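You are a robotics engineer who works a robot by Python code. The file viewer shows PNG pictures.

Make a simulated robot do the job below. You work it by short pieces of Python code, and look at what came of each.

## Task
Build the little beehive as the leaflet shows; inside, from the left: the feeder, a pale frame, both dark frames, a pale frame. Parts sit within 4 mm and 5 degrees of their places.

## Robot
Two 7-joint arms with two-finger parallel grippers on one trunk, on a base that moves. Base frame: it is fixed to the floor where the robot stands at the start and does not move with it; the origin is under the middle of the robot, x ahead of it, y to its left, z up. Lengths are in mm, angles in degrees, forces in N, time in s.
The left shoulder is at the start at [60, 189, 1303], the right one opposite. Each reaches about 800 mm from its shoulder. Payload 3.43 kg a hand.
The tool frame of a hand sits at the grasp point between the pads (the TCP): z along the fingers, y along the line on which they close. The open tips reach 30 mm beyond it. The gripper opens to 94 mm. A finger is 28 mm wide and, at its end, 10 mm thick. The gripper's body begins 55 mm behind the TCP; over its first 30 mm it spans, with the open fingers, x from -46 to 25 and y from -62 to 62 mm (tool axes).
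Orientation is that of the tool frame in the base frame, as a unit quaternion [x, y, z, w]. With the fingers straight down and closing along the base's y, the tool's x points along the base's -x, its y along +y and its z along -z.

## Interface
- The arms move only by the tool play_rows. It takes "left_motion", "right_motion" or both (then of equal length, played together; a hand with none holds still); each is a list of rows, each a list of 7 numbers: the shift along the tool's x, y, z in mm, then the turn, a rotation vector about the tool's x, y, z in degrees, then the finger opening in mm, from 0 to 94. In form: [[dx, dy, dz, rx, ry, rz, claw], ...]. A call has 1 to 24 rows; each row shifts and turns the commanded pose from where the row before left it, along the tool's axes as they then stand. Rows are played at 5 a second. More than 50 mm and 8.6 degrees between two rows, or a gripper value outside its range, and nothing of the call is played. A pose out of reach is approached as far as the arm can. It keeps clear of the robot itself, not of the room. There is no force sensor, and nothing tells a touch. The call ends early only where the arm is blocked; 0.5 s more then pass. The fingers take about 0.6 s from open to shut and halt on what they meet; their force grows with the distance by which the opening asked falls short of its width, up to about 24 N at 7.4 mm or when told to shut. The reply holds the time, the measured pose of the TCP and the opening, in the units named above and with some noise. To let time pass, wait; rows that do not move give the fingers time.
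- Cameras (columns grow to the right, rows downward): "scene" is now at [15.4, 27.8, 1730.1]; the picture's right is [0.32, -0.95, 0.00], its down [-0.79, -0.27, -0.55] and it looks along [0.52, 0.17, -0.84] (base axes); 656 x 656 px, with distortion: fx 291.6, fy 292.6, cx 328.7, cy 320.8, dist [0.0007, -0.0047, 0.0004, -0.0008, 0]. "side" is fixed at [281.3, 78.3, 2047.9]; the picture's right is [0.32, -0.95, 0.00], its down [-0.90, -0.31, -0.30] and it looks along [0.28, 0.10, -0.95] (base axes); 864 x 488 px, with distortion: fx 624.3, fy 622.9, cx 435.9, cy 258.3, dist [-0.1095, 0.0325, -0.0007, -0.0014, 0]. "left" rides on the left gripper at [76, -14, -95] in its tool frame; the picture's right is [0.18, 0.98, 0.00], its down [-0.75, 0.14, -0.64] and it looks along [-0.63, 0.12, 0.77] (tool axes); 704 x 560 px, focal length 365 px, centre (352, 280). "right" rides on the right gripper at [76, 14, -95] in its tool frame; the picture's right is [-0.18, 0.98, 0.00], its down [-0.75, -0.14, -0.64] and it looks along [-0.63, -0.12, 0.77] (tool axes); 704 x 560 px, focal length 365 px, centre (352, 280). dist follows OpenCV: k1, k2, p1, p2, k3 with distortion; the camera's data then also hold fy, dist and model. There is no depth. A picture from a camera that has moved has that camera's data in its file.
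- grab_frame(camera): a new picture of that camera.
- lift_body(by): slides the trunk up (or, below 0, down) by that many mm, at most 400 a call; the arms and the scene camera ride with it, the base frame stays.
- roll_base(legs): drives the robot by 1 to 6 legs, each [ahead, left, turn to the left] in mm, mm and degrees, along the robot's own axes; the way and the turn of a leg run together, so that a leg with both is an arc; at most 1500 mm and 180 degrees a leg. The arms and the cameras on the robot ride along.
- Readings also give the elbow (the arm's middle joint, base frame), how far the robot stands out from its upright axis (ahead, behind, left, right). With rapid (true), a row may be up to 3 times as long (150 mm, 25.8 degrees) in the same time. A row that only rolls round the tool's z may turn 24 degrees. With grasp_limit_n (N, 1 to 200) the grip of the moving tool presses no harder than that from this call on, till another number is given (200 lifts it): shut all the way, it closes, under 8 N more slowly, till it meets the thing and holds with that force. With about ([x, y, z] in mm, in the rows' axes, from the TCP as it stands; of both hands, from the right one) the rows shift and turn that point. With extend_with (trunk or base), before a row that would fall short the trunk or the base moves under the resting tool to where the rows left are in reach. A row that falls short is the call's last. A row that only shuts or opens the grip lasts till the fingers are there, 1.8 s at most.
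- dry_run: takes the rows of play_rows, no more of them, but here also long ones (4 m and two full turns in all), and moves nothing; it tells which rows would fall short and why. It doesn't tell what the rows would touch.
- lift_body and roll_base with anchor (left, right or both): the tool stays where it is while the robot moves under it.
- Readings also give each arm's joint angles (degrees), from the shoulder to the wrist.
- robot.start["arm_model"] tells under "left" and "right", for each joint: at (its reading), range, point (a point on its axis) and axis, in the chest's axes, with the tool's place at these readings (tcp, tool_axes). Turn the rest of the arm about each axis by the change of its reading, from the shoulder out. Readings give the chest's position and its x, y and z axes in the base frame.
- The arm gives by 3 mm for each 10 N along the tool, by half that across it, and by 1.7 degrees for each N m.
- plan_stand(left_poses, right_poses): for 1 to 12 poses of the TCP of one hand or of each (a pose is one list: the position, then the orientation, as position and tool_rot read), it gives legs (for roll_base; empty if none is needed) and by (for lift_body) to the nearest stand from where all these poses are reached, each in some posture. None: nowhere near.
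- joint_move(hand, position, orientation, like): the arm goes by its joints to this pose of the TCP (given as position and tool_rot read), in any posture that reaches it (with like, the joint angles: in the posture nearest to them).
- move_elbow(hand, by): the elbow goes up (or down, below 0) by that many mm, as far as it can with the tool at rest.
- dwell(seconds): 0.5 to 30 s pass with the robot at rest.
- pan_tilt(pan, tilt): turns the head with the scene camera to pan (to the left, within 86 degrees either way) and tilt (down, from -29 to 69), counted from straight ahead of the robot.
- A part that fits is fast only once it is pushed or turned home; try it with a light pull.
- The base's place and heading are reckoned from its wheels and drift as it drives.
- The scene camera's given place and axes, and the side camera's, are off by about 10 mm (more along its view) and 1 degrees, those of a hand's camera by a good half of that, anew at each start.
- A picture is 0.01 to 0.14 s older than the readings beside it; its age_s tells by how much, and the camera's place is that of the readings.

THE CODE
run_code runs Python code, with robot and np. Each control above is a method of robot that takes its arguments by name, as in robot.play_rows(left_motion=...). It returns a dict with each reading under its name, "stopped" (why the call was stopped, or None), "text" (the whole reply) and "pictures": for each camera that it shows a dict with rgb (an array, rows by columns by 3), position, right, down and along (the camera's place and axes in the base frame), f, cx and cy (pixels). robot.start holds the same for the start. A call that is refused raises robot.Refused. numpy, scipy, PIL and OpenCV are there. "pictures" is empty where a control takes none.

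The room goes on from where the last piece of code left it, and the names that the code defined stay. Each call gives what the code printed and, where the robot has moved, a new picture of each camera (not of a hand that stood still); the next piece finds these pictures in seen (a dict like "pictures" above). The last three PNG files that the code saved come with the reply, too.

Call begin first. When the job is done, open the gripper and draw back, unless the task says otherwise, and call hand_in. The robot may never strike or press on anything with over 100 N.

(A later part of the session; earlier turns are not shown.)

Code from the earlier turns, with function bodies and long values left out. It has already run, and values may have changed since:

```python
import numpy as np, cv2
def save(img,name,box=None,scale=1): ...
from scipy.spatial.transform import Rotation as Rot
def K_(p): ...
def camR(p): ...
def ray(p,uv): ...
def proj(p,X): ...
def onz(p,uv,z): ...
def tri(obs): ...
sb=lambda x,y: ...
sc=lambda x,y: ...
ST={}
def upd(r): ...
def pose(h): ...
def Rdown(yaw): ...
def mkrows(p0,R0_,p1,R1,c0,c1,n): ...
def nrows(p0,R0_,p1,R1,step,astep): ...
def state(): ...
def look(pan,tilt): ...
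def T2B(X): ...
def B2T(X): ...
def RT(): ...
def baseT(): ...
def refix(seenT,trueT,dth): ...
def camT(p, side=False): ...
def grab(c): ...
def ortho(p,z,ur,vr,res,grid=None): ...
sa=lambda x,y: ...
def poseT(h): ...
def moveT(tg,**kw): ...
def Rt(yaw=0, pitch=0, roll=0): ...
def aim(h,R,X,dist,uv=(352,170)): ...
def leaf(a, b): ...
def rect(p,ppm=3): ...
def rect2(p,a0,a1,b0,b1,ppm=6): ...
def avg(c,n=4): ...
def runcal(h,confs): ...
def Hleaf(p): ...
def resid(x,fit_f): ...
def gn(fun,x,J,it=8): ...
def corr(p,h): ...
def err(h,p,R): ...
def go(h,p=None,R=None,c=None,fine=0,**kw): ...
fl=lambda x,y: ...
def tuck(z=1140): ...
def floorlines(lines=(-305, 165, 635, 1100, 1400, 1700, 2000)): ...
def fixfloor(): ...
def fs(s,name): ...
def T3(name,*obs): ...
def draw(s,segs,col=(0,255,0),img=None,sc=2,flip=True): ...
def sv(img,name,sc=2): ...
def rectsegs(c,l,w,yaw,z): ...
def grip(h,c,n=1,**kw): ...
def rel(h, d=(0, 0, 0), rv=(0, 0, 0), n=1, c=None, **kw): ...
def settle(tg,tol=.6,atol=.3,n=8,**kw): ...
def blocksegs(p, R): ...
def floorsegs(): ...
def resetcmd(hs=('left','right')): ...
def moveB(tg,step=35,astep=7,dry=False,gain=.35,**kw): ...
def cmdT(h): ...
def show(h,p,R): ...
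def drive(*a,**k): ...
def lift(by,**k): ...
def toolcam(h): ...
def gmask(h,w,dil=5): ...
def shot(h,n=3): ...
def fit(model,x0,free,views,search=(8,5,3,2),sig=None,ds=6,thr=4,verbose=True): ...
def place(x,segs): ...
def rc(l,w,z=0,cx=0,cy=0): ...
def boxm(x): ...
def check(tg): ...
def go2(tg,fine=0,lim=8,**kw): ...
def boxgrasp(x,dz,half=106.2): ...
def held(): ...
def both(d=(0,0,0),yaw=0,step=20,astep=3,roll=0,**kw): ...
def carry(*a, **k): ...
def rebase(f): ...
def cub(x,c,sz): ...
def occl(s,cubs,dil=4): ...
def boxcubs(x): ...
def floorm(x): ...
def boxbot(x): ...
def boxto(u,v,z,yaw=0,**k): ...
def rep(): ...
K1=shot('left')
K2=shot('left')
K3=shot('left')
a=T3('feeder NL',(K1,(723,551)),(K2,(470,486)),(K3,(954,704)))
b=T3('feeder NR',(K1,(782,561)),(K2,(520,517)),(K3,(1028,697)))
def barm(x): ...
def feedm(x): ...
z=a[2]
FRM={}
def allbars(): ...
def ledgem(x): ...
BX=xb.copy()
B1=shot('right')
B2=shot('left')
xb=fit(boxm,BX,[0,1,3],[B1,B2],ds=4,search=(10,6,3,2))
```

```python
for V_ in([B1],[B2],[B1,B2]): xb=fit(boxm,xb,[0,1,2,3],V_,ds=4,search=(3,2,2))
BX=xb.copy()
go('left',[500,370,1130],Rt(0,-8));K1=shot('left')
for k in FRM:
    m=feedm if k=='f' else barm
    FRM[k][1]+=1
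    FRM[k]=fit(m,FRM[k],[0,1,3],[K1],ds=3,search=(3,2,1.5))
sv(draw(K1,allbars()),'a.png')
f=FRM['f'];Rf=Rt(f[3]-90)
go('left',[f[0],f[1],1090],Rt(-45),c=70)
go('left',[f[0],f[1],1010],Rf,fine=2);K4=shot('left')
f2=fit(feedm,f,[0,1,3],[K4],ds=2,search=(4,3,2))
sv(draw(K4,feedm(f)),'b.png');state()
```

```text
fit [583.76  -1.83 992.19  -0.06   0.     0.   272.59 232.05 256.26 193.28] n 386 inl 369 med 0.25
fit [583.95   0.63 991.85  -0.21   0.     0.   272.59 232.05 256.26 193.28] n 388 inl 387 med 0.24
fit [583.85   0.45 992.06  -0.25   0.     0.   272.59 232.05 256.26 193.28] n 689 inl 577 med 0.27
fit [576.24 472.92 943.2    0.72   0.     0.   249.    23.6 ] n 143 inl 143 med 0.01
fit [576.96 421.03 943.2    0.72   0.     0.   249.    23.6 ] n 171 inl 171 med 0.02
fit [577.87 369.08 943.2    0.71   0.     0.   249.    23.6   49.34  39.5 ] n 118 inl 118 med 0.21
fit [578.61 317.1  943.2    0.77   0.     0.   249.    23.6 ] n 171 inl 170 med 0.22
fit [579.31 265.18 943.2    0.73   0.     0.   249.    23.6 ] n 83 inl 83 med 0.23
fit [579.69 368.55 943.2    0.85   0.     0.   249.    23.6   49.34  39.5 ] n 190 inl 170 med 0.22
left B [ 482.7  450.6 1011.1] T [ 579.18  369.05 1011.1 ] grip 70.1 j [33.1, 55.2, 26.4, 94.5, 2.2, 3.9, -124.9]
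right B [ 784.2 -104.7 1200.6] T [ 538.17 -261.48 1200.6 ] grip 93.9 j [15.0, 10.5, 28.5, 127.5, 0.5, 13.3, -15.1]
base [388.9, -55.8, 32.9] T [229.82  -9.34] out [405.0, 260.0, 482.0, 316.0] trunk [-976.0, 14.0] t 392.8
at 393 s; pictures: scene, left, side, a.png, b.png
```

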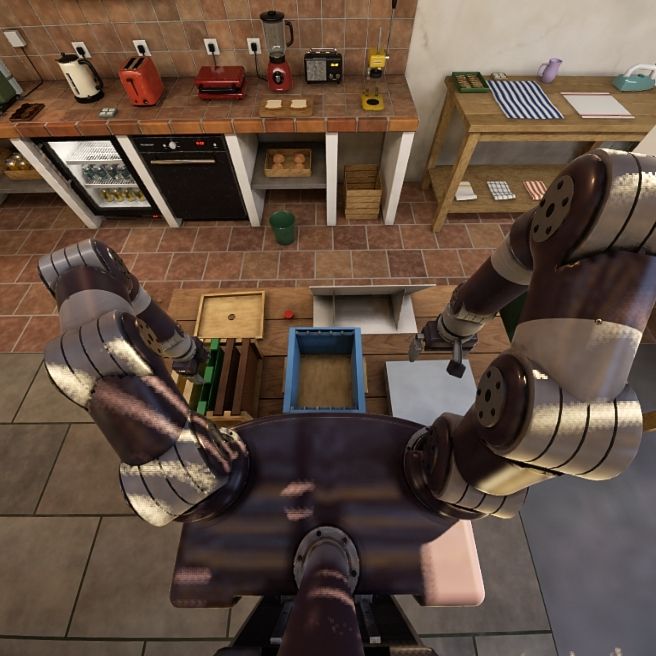

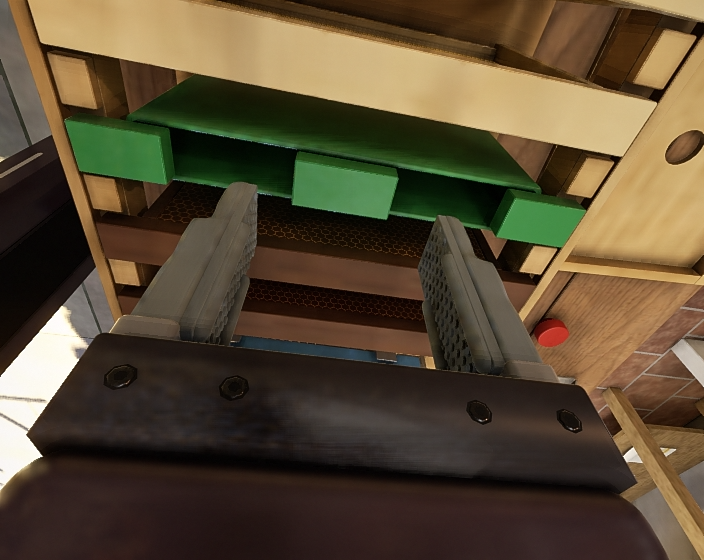

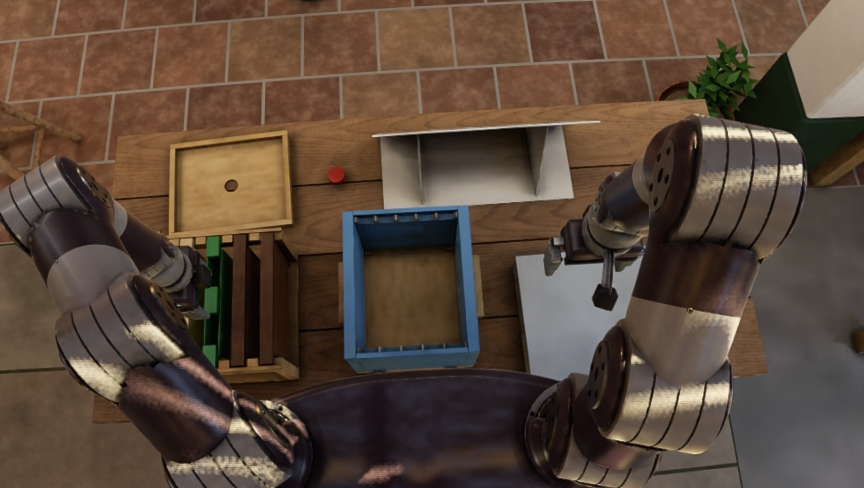

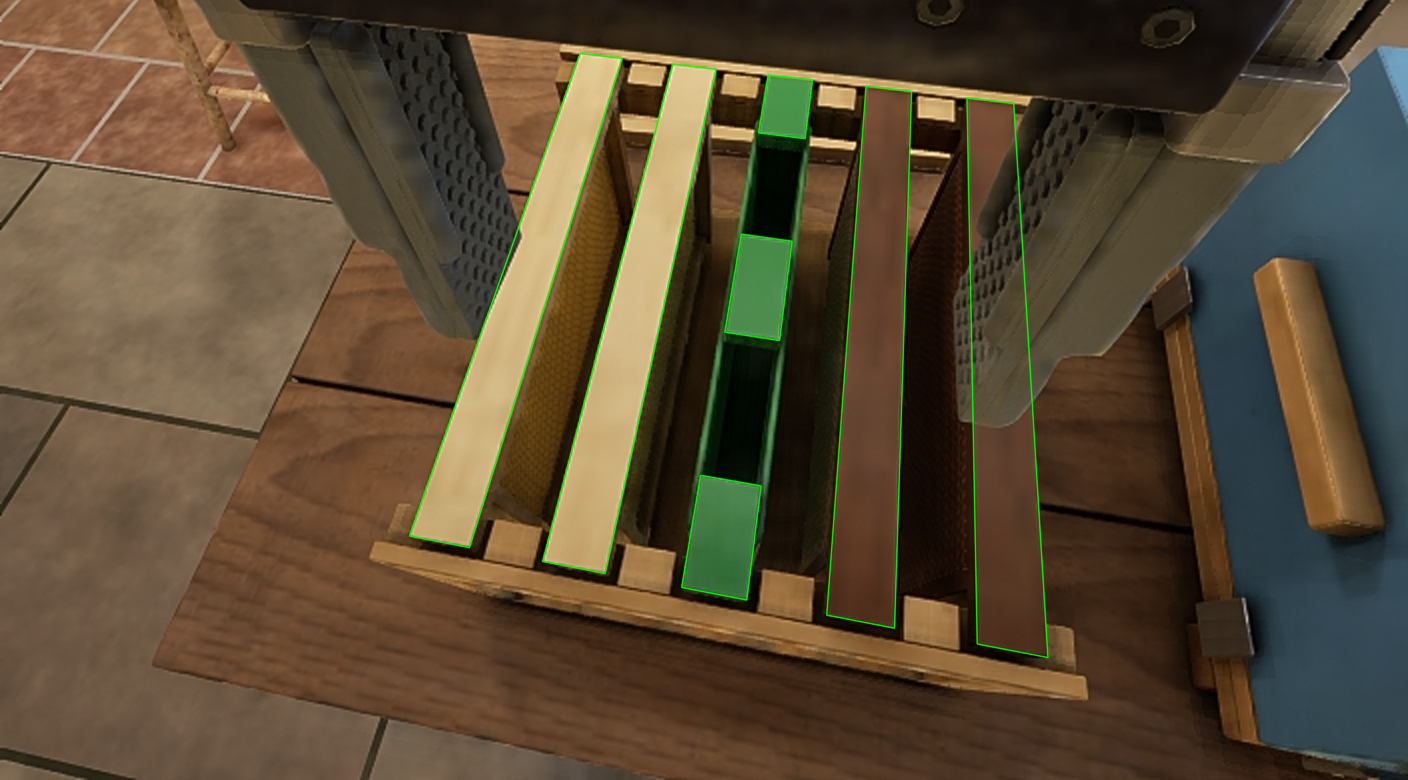

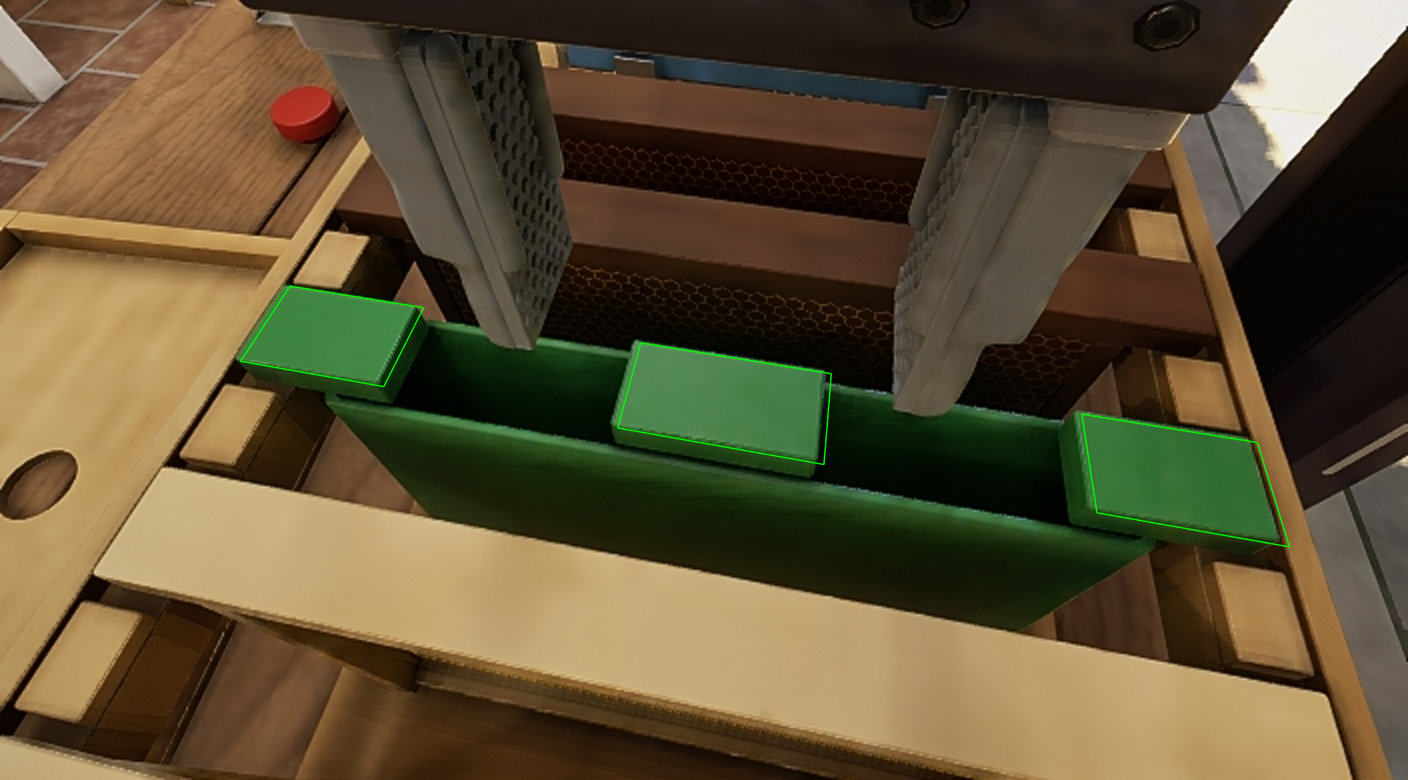

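```python
def onv(p,uv,v):
    o,d=ray(p,uv);return o+d*(v-o[1])/d[1]
for uv in[(612,427),(613,443),(818,461),(812,476),(1070,523),(1085,510)]: print(uv,onv(K4,fl(*uv),380.3))
print('trough',[onv(K4,fl(*uv),383.5) for uv in[(328,397),(1150,541)]])
f=f2.copy();f[1]=368.8;Rf=Rt(.8-90)
go('left',[f[0],f[1],985],Rf,fine=2,c=62,step=10)
go('left',[f[0],f[1],964.5],Rf,fine=2,step=6);show('left',[f[0],f[1],964.5],Rf)
K5=shot('left');sv(draw(K5,feedm(f)),'a.png')
```

```text
(612, 427) [604.19 380.3  940.71]
(613, 443) [605.   380.3  930.57]
(818, 461) [554.4  380.3  943.68]
(812, 476) [554.73 380.3  933.96]
(1070, 523) [495.56 380.3  935.43]
(1085, 510) [495.69 380.3  944.45]
trough [array([681.51, 383.5 , 932.85]), array([481.71, 383.5 , 942.12])]
left off [-0.41  1.14 -0.5 ] deg [-0.1  -0.06 -0.15] grip 61.8
at 397 s; pictures: scene, left, side, a.png
```

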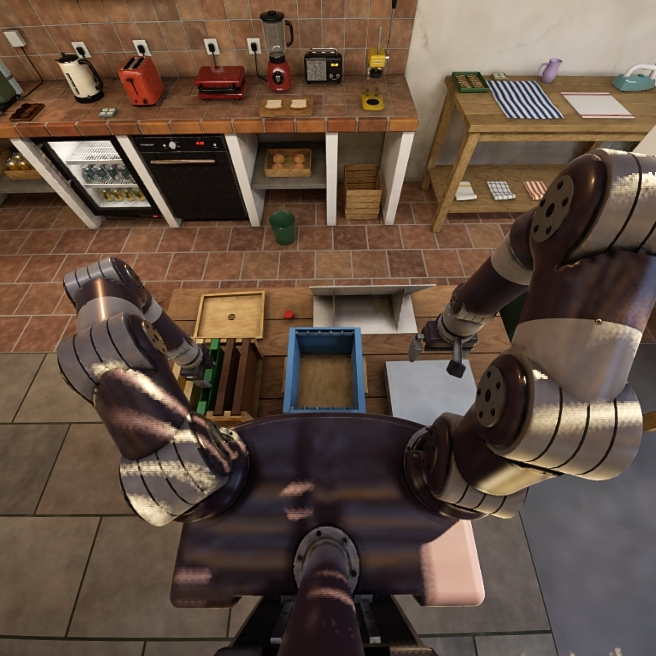

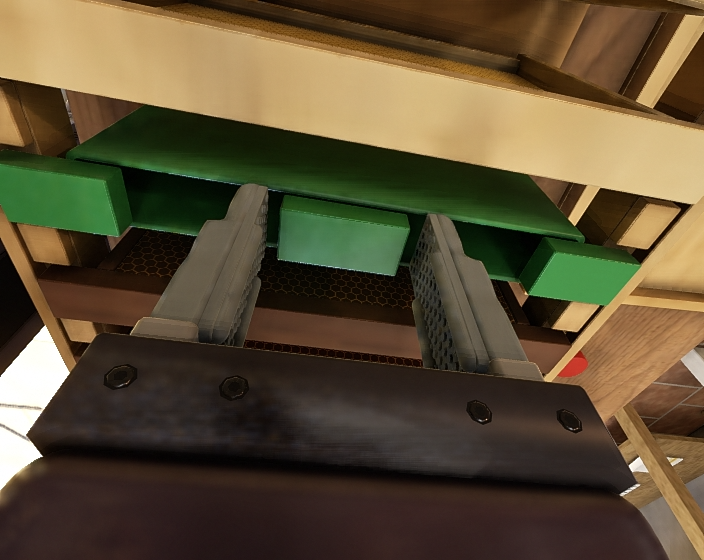

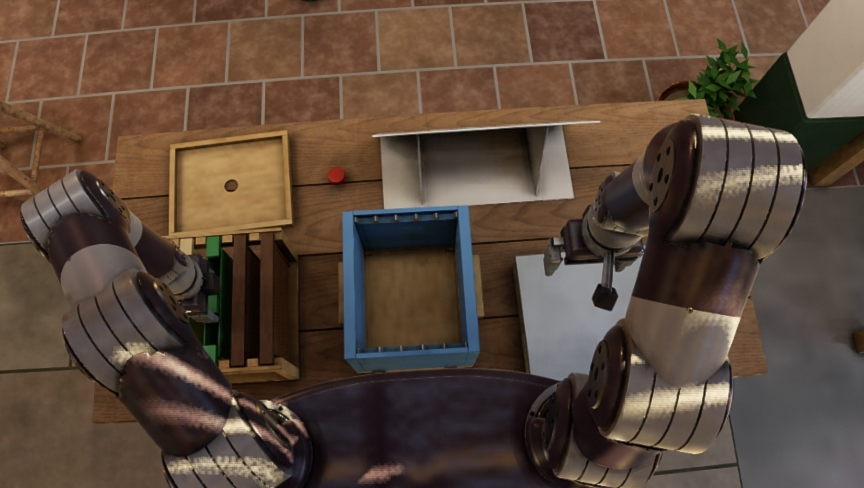

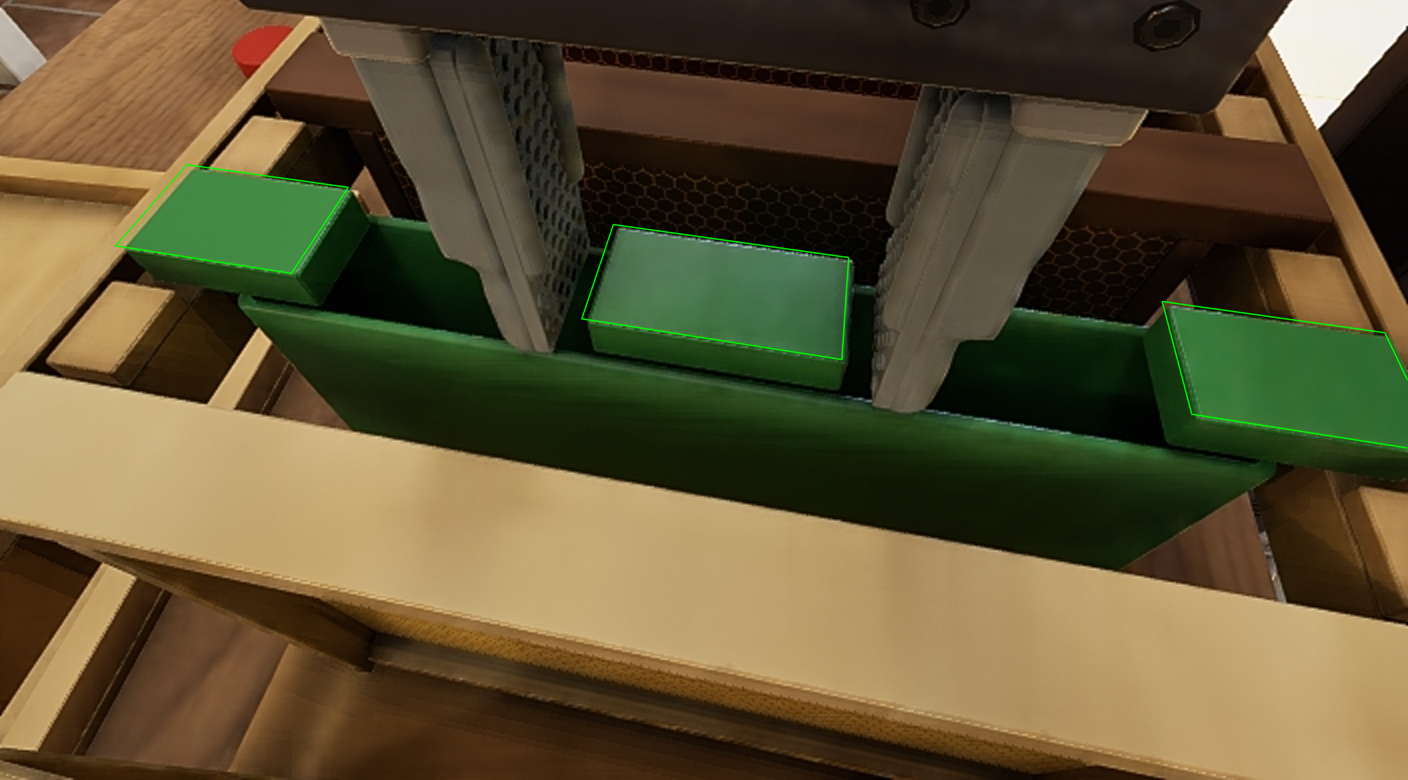

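```python
grip('left',0,3)
p0,R0g=poseT('left');print(p0)
go('left',[f[0],f[1],990],Rf,step=6)
K6=shot('left');p1,R1=poseT('left')
x1=f.copy();x1[2]+=p1[2]-p0[2]
x1=fit(feedm,x1,[0,1,2,3,4],[K6],ds=2,search=(4,3,2))
print('in tool',R1.inv().apply(x1[:3]-p1),ST['left_grip_width'])
sv(draw(K6,feedm(x1)),'a.png')
```

```text
grip [49.3]
[579.91 369.07 964.2 ]
fit [579.8  368.85 969.96   0.59   0.45   0.   249.    23.6   49.34  39.5 ] n 152 inl 146 med 0.26
in tool [-0.11 -0.08 19.94] 49.3
at 400 s; pictures: scene, left, side, a.png
```

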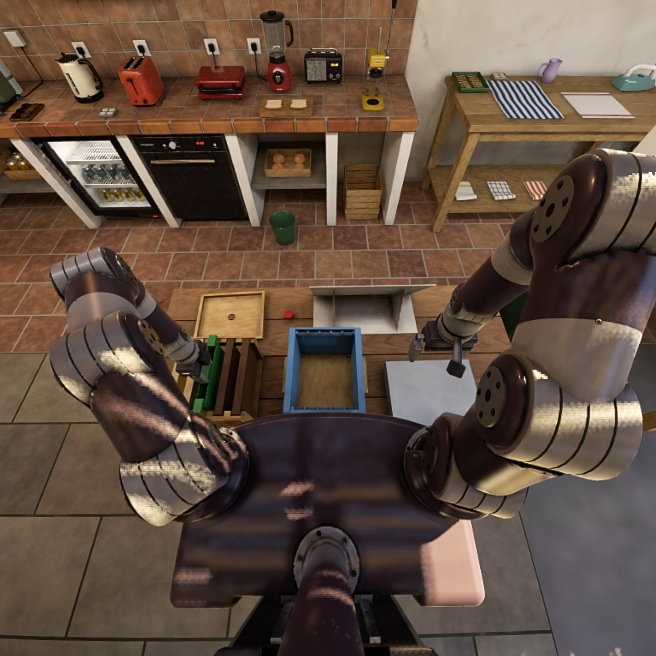

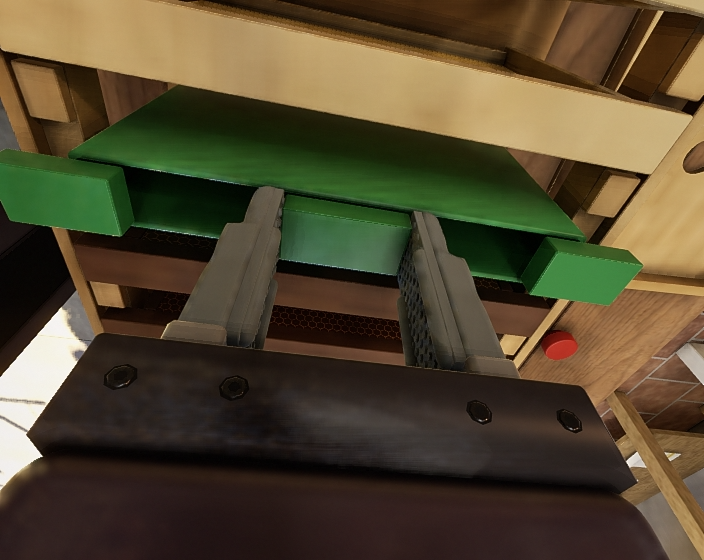

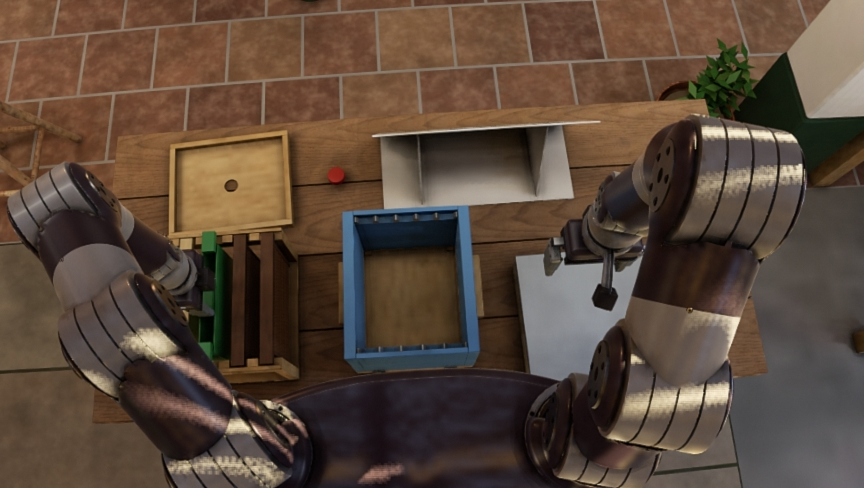

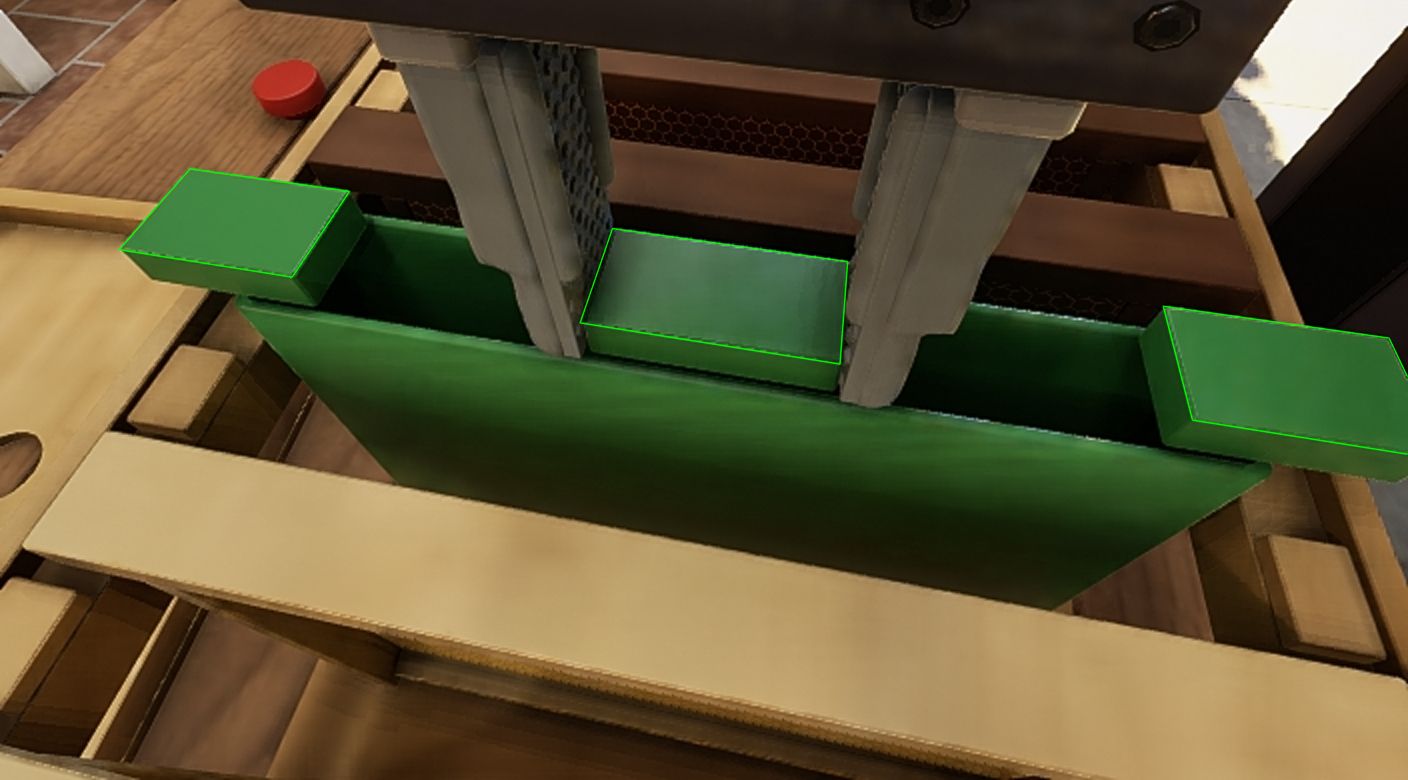

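```python
def slot(i):  # i=0 is the feeder's slot, at -v
    return BX[:2]+Rot.from_euler('z',BX[3],degrees=True).apply([0,(i-2)*37.3,0])[:2]
BX[:4]=[583.9,.3,992,-.2]
go('right',[520,-330,1170],Rt(45,0))
go('left',[f[0],f[1],1200],Rf,step=20)
K7=shot('left')
Rs=Rt(BX[3]-90+.2)
go('left',[*slot(0),1200],Rs,step=20)
K8=shot('left');O1=shot('right');p1,R1=poseT('left');show('left',[*slot(0),1200],Rs)
x1=np.r_[p1-[0,0,20],BX[3],0,0,f[6:]]
x1=fit(feedm,x1,[0,1,2,3,4],[K8],ds=2,search=(4,3,2));print('in tool',R1.inv().apply(x1[:3]-p1))
def bodym(x,L=200,Wd=29,z0=-11.5,z1=-150): 
    a=rc(L,Wd,z0);b=rc(L,Wd,z1);return place(x,a+b+[(a[i][0],b[i][0]) for i in range(4)])
sv(draw(K8,boxm(BX),(255,0,255),draw(K8,feedm(x1)+bodym(x1))),'a.png')
sv(draw(O1,boxm(BX),(255,0,255),draw(O1,feedm(x1)+bodym(x1))),'b.png');state()
```

```text
left off [ 0.19  0.23 -1.7 ] deg [ 0.31 -0.09  0.04] grip 49.3
fit [ 583.33  -73.51 1178.63    0.17   -0.14    0.    249.     23.6    49.34   39.5 ] n 152 inl 144 med 0.24
in tool [ 0.45 -0.54 19.68]
left B [ 722.9   78.2 1198.3] T [ 583.83  -74.07 1198.3 ] grip 49.3 j [-41.0, 29.9, 18.6, 101.7, -0.5, 30.0, -48.9]
right B [ 804.8 -175.6 1171.3] T [ 517.79 -332.45 1171.3 ] grip 93.9 j [30.5, 16.4, 30.7, 124.2, -0.1, 8.5, -75.0]
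base [388.9, -55.8, 32.9] T [229.82  -9.34] out [407.0, 260.0, 280.0, 389.0] trunk [-976.0, 14.0] t 410.0
at 410 s; pictures: scene, right, left, side, a.png, b.png
```

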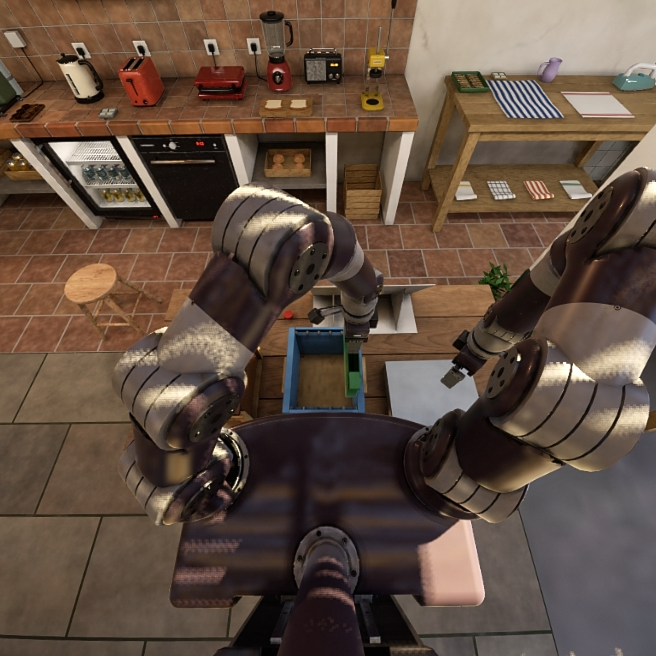

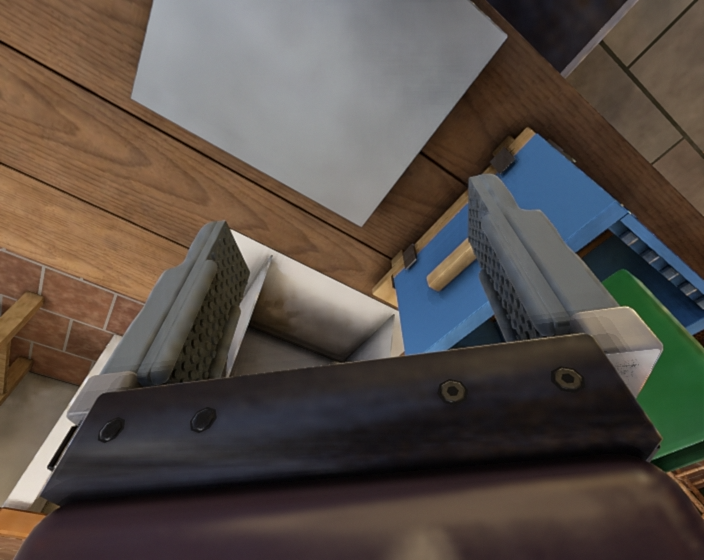

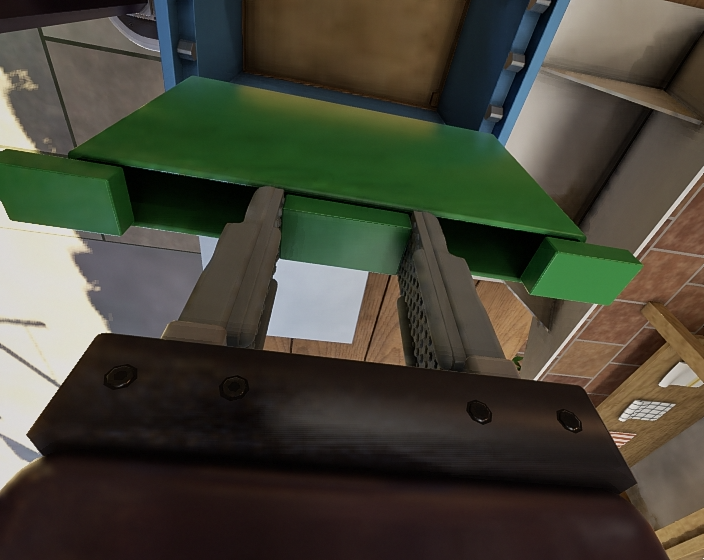

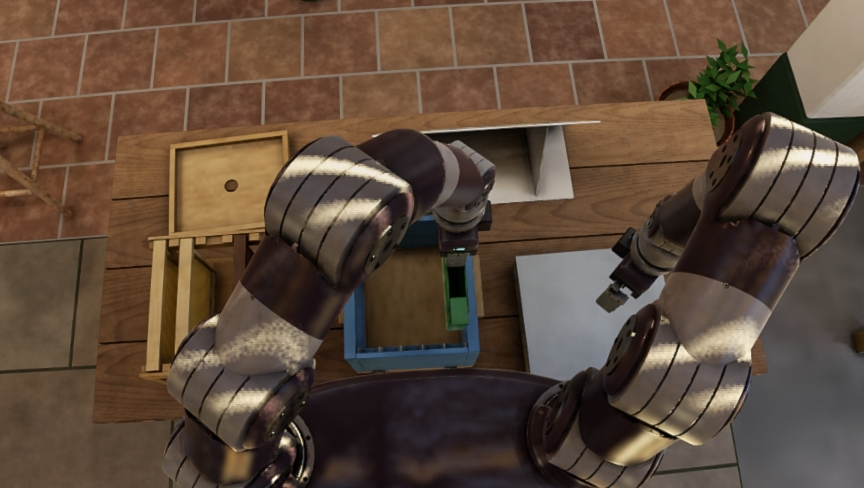

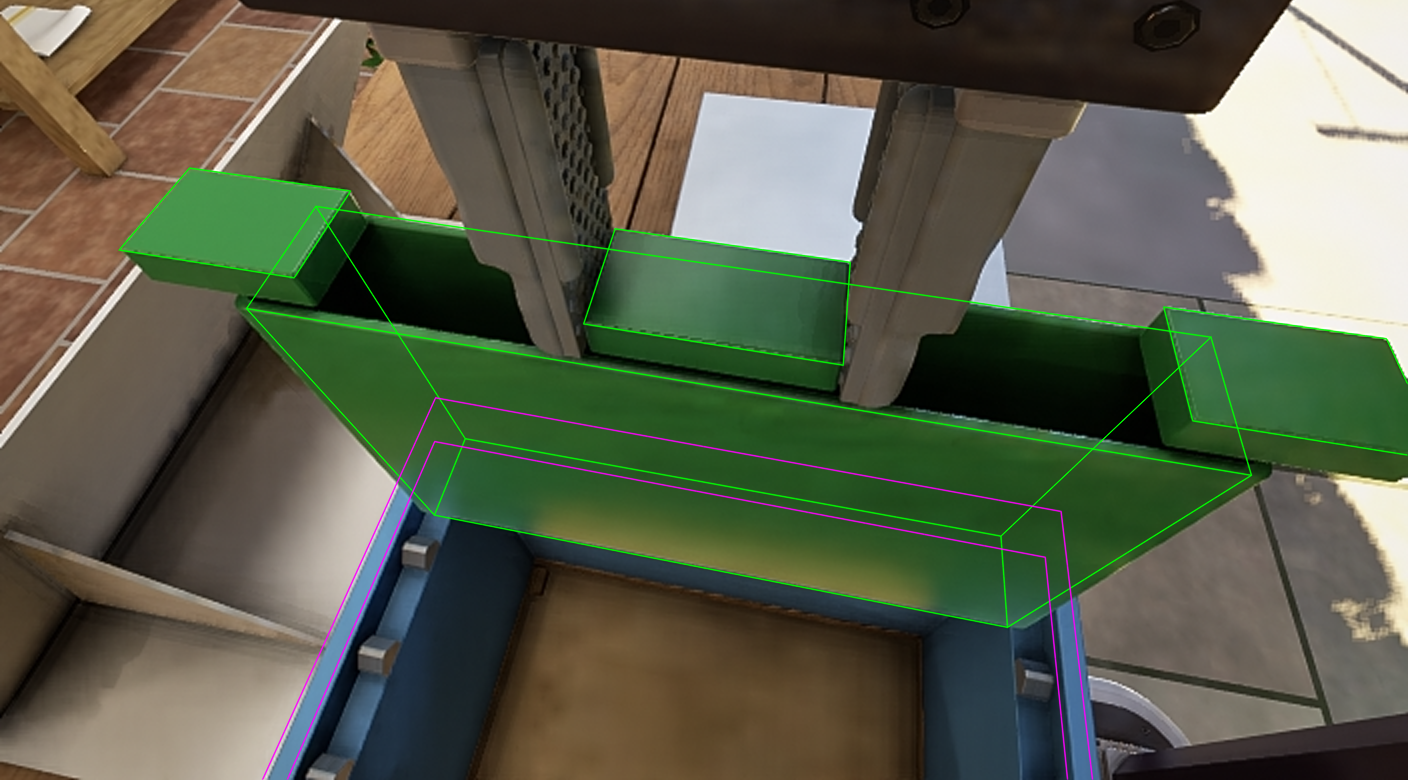

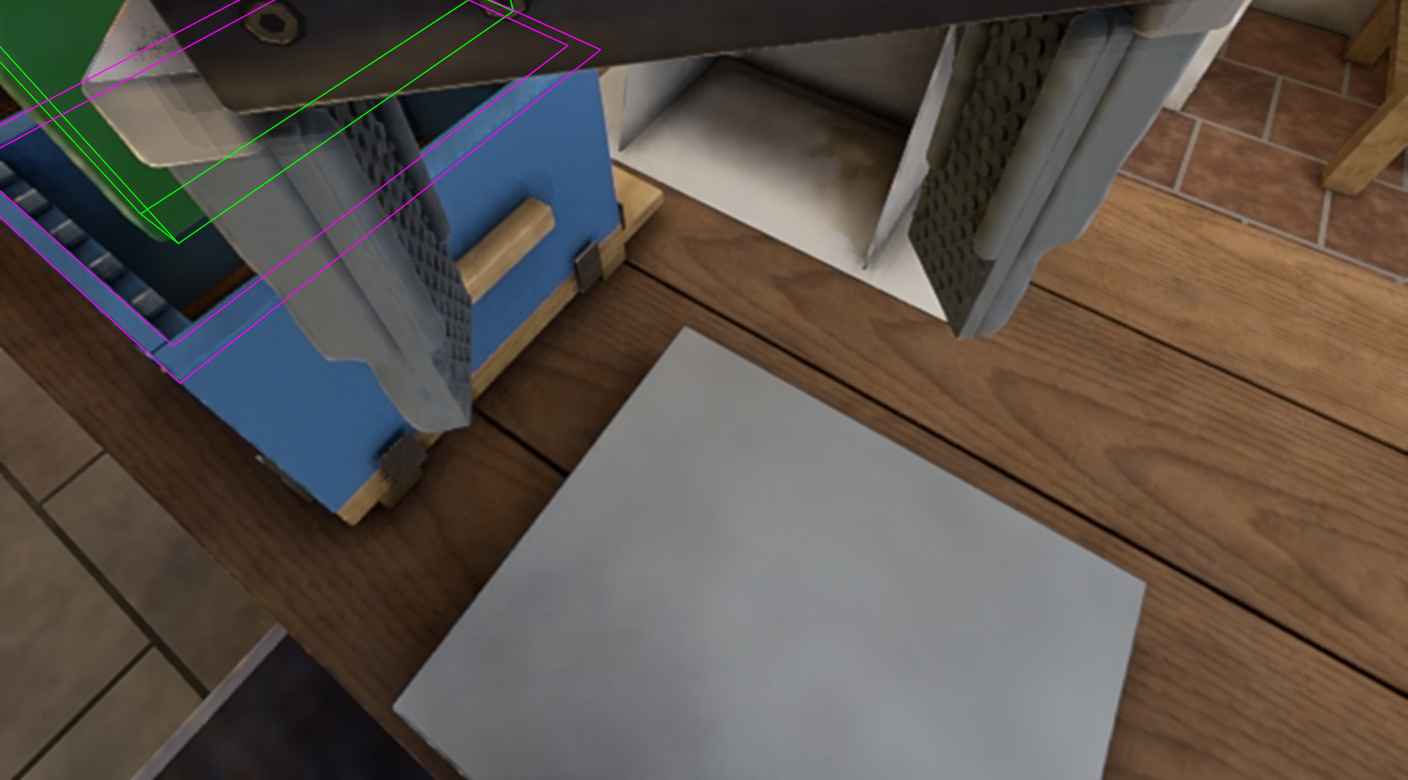

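```python
tp=np.r_[slot(0)+[.3,0],0];Rs=Rt(BX[3]-90)
for z in(1150,1080,1028):
    tp[2]=z;go('left',tp,Rs,step=12);show('left',tp,Rs)
K8=shot('left');p1,R1=poseT('left')
x1=fit(feedm,np.r_[p1-[0,0,20],BX[3],0,0,f[6:]],[0,1,2,3,4],[K8],ds=2,search=(4,3,2));print('in tool',R1.inv().apply(x1[:3]-p1))
def pegm(x): return place(x,[((sg*117,v,-6),(sg*127,v,-6)) for sg in(1,-1) for v in(np.arange(6)-2.5)*37.3])
sv(draw(K8,boxm(BX)+pegm(BX),(255,0,255),draw(K8,feedm(x1))),'a.png')
```

```text
left off [ 0.07  2.96 -1.  ] deg [ 0.31 -0.09  0.24] grip 49.3
left off [0.74 0.64 1.1 ] deg [-0.06  0.1   0.08] grip 49.3
left off [0.22 0.38 0.7 ] deg [-0.15 -0.21  0.24] grip 49.3
fit [ 583.55  -73.59 1008.28    0.06   -0.06    0.    249.     23.6    49.34   39.5 ] n 152 inl 149 med 0.25
in tool [ 0.38 -0.68 20.42]
at 414 s; pictures: scene, left, side, a.png
```

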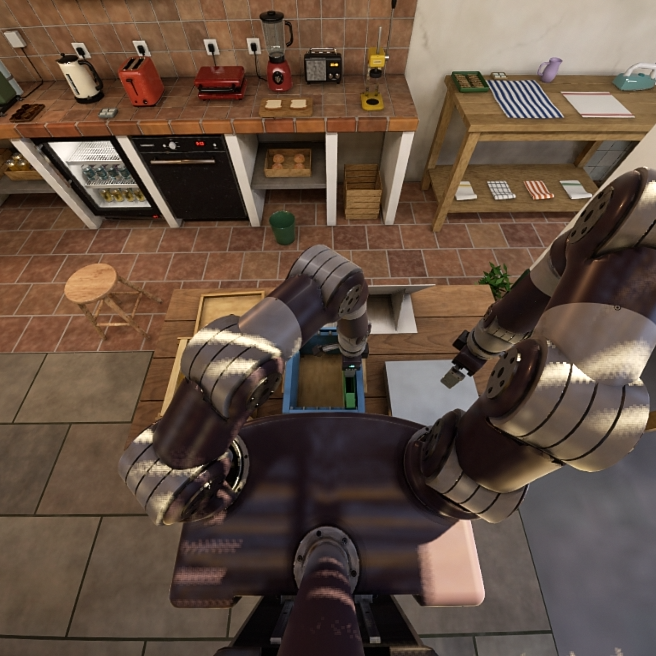

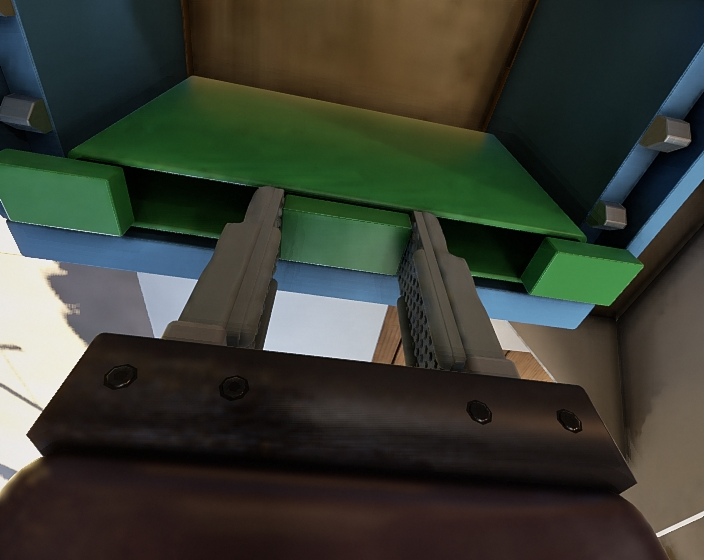

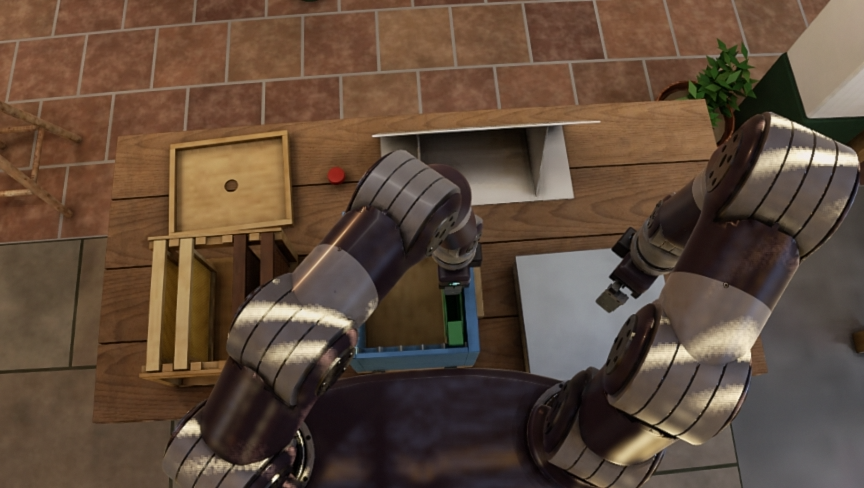

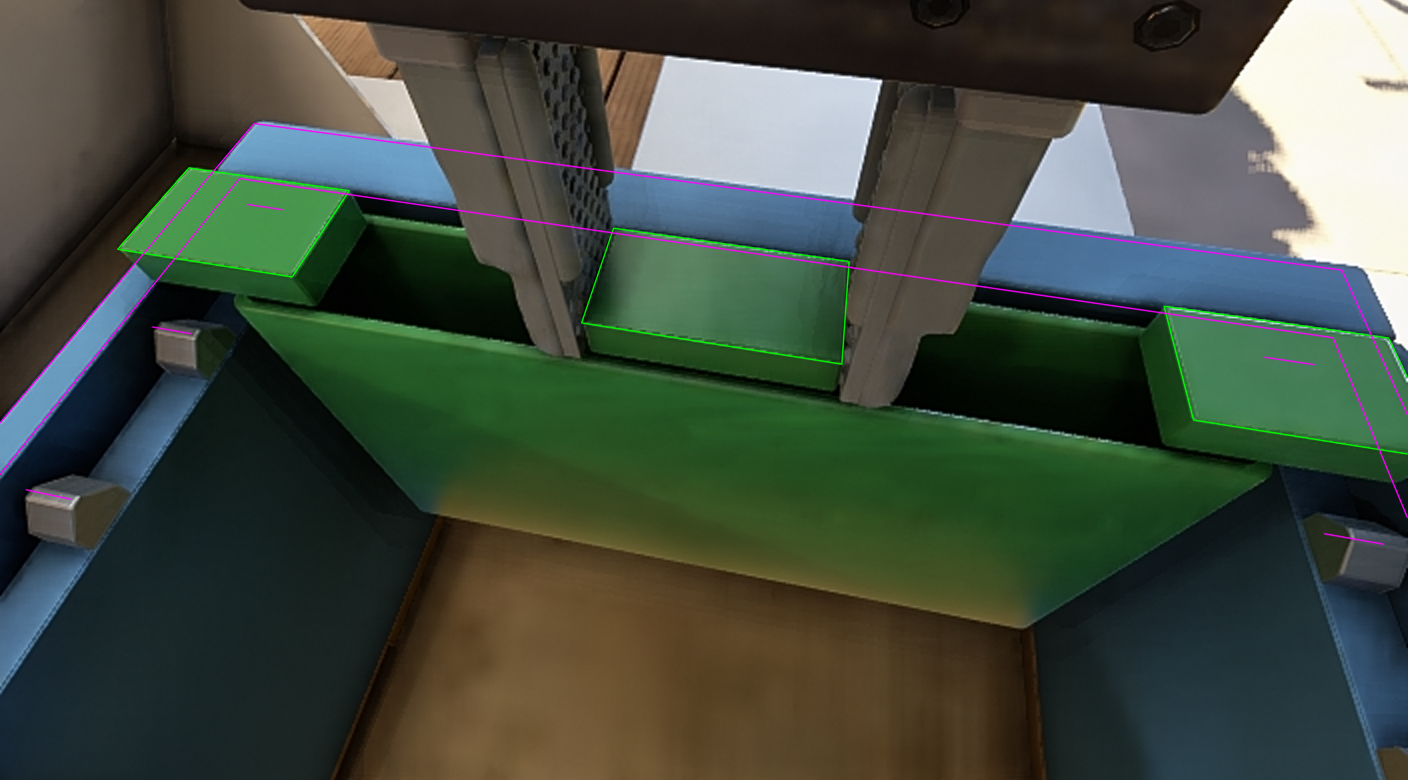

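```python
Ko=occl(K8,[cub(x1,(0,0,-6),(249,24,12)),cub(x1,(0,0,-80),(208,29,140))])
xb=fit(boxm,BX,[0,1,2,3],[Ko],ds=1.5,search=(12,8,4,2))
sv(draw(K8,boxm(xb)+pegm(xb),(255,0,255),draw(K8,feedm(x1))),'a.png')
print(x1[:2]-xb[:2])
```

```text
fit [ 571.04    9.35 1003.64   -0.05    0.      0.    272.59  232.05  256.26  193.28] n 150 inl 149 med 0.19
[ 12.51 -82.94]
at 414 s; pictures: a.png
```

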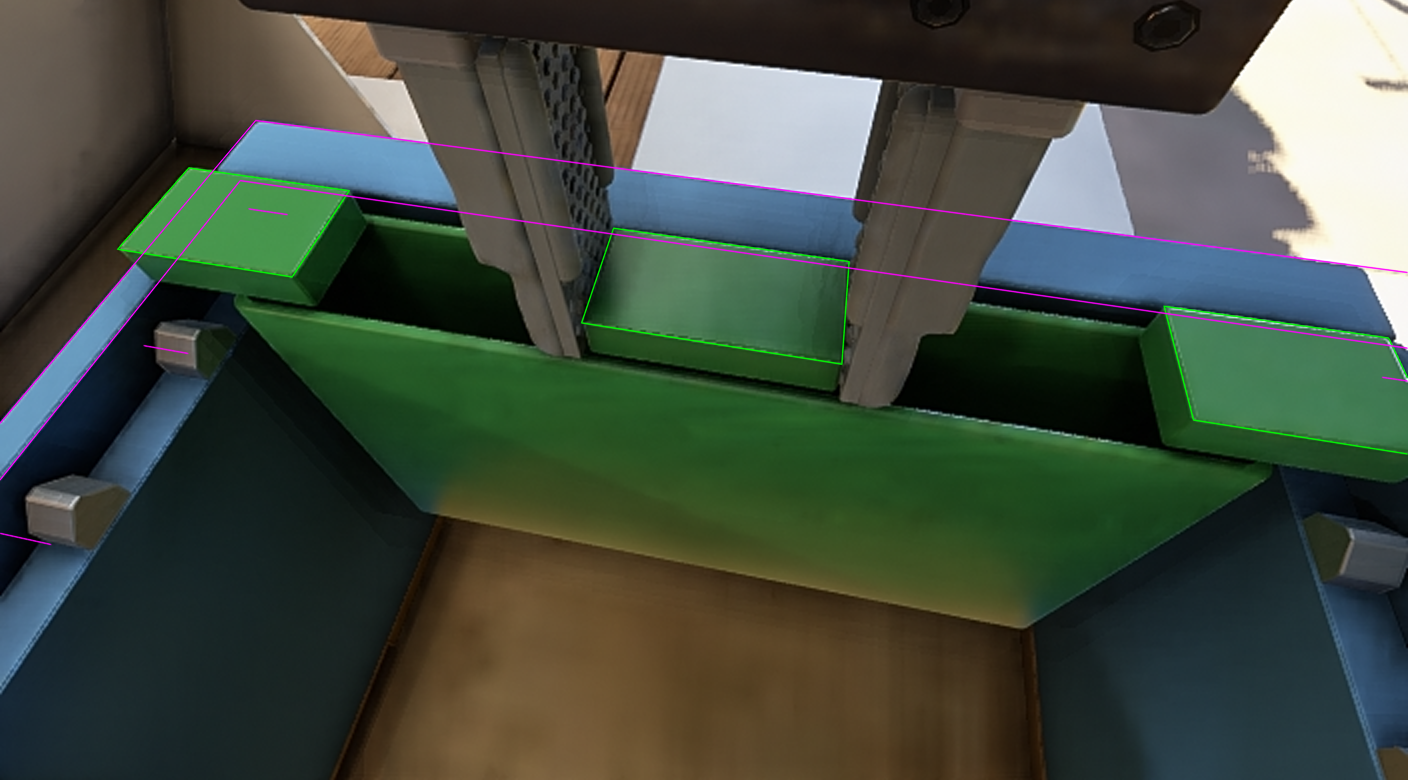

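```python
for z in(992,993,994):
    A=onz(K8,fl(256,121.5),z);B=onz(K8,fl(1362,267),z);print(z,A,B,np.linalg.norm(A-B),(A+B)/2)
print('lugs',onz(K8,fl(118,248),1008.3),onz(K8,fl(189,168),1008.3),onz(K8,fl(1389,338),1008.3))
```

```text
992 [ 719.44 -116.86  992.  ] [ 442.34 -116.87  992.  ] 277.0980391107682 [ 580.89 -116.87  992.  ]
993 [ 718.35 -115.95  993.  ] [ 443.29 -115.97  993.  ] 275.058313632268 [ 580.82 -115.96  993.  ]
994 [ 717.26 -115.05  994.  ] [ 444.24 -115.06  994.  ] 273.0185881537677 [ 580.75 -115.05  994.  ]
lugs [ 708.16  -61.94 1008.3 ] [ 707.94  -85.25 1008.3 ] [ 459.1   -85.32 1008.3 ]
at 414 s; pictures: none, as the robot has not moved
```

```python
tp[0]-=2.4
for z in(1024,1018,1012,1008,1006):
    tp[2]=z;go('left',tp,Rs,step=4,gain=.2 if z>1010 else 0);show('left',tp,Rs)
K9=shot('left');fs(K9,'a.png')
```

```text
left off [-0.57  0.38 -0.8 ] deg [-0.11  0.2  -0.18] grip 49.3
left off [-0.17 -1.05  0.2 ] deg [-0.11  0.2  -0.02] grip 49.3
left off [-0.49  0.69 -1.1 ] deg [-0.11  0.2  -0.02] grip 49.3
left off [-0.72  0.71  2.5 ] deg [-0.11  0.2  -0.02] grip 49.5
left off [-0.2   0.03  4.2 ] deg [-0.16  0.05  0.08] grip 49.5
at 418 s; pictures: scene, left, side, a.png
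```

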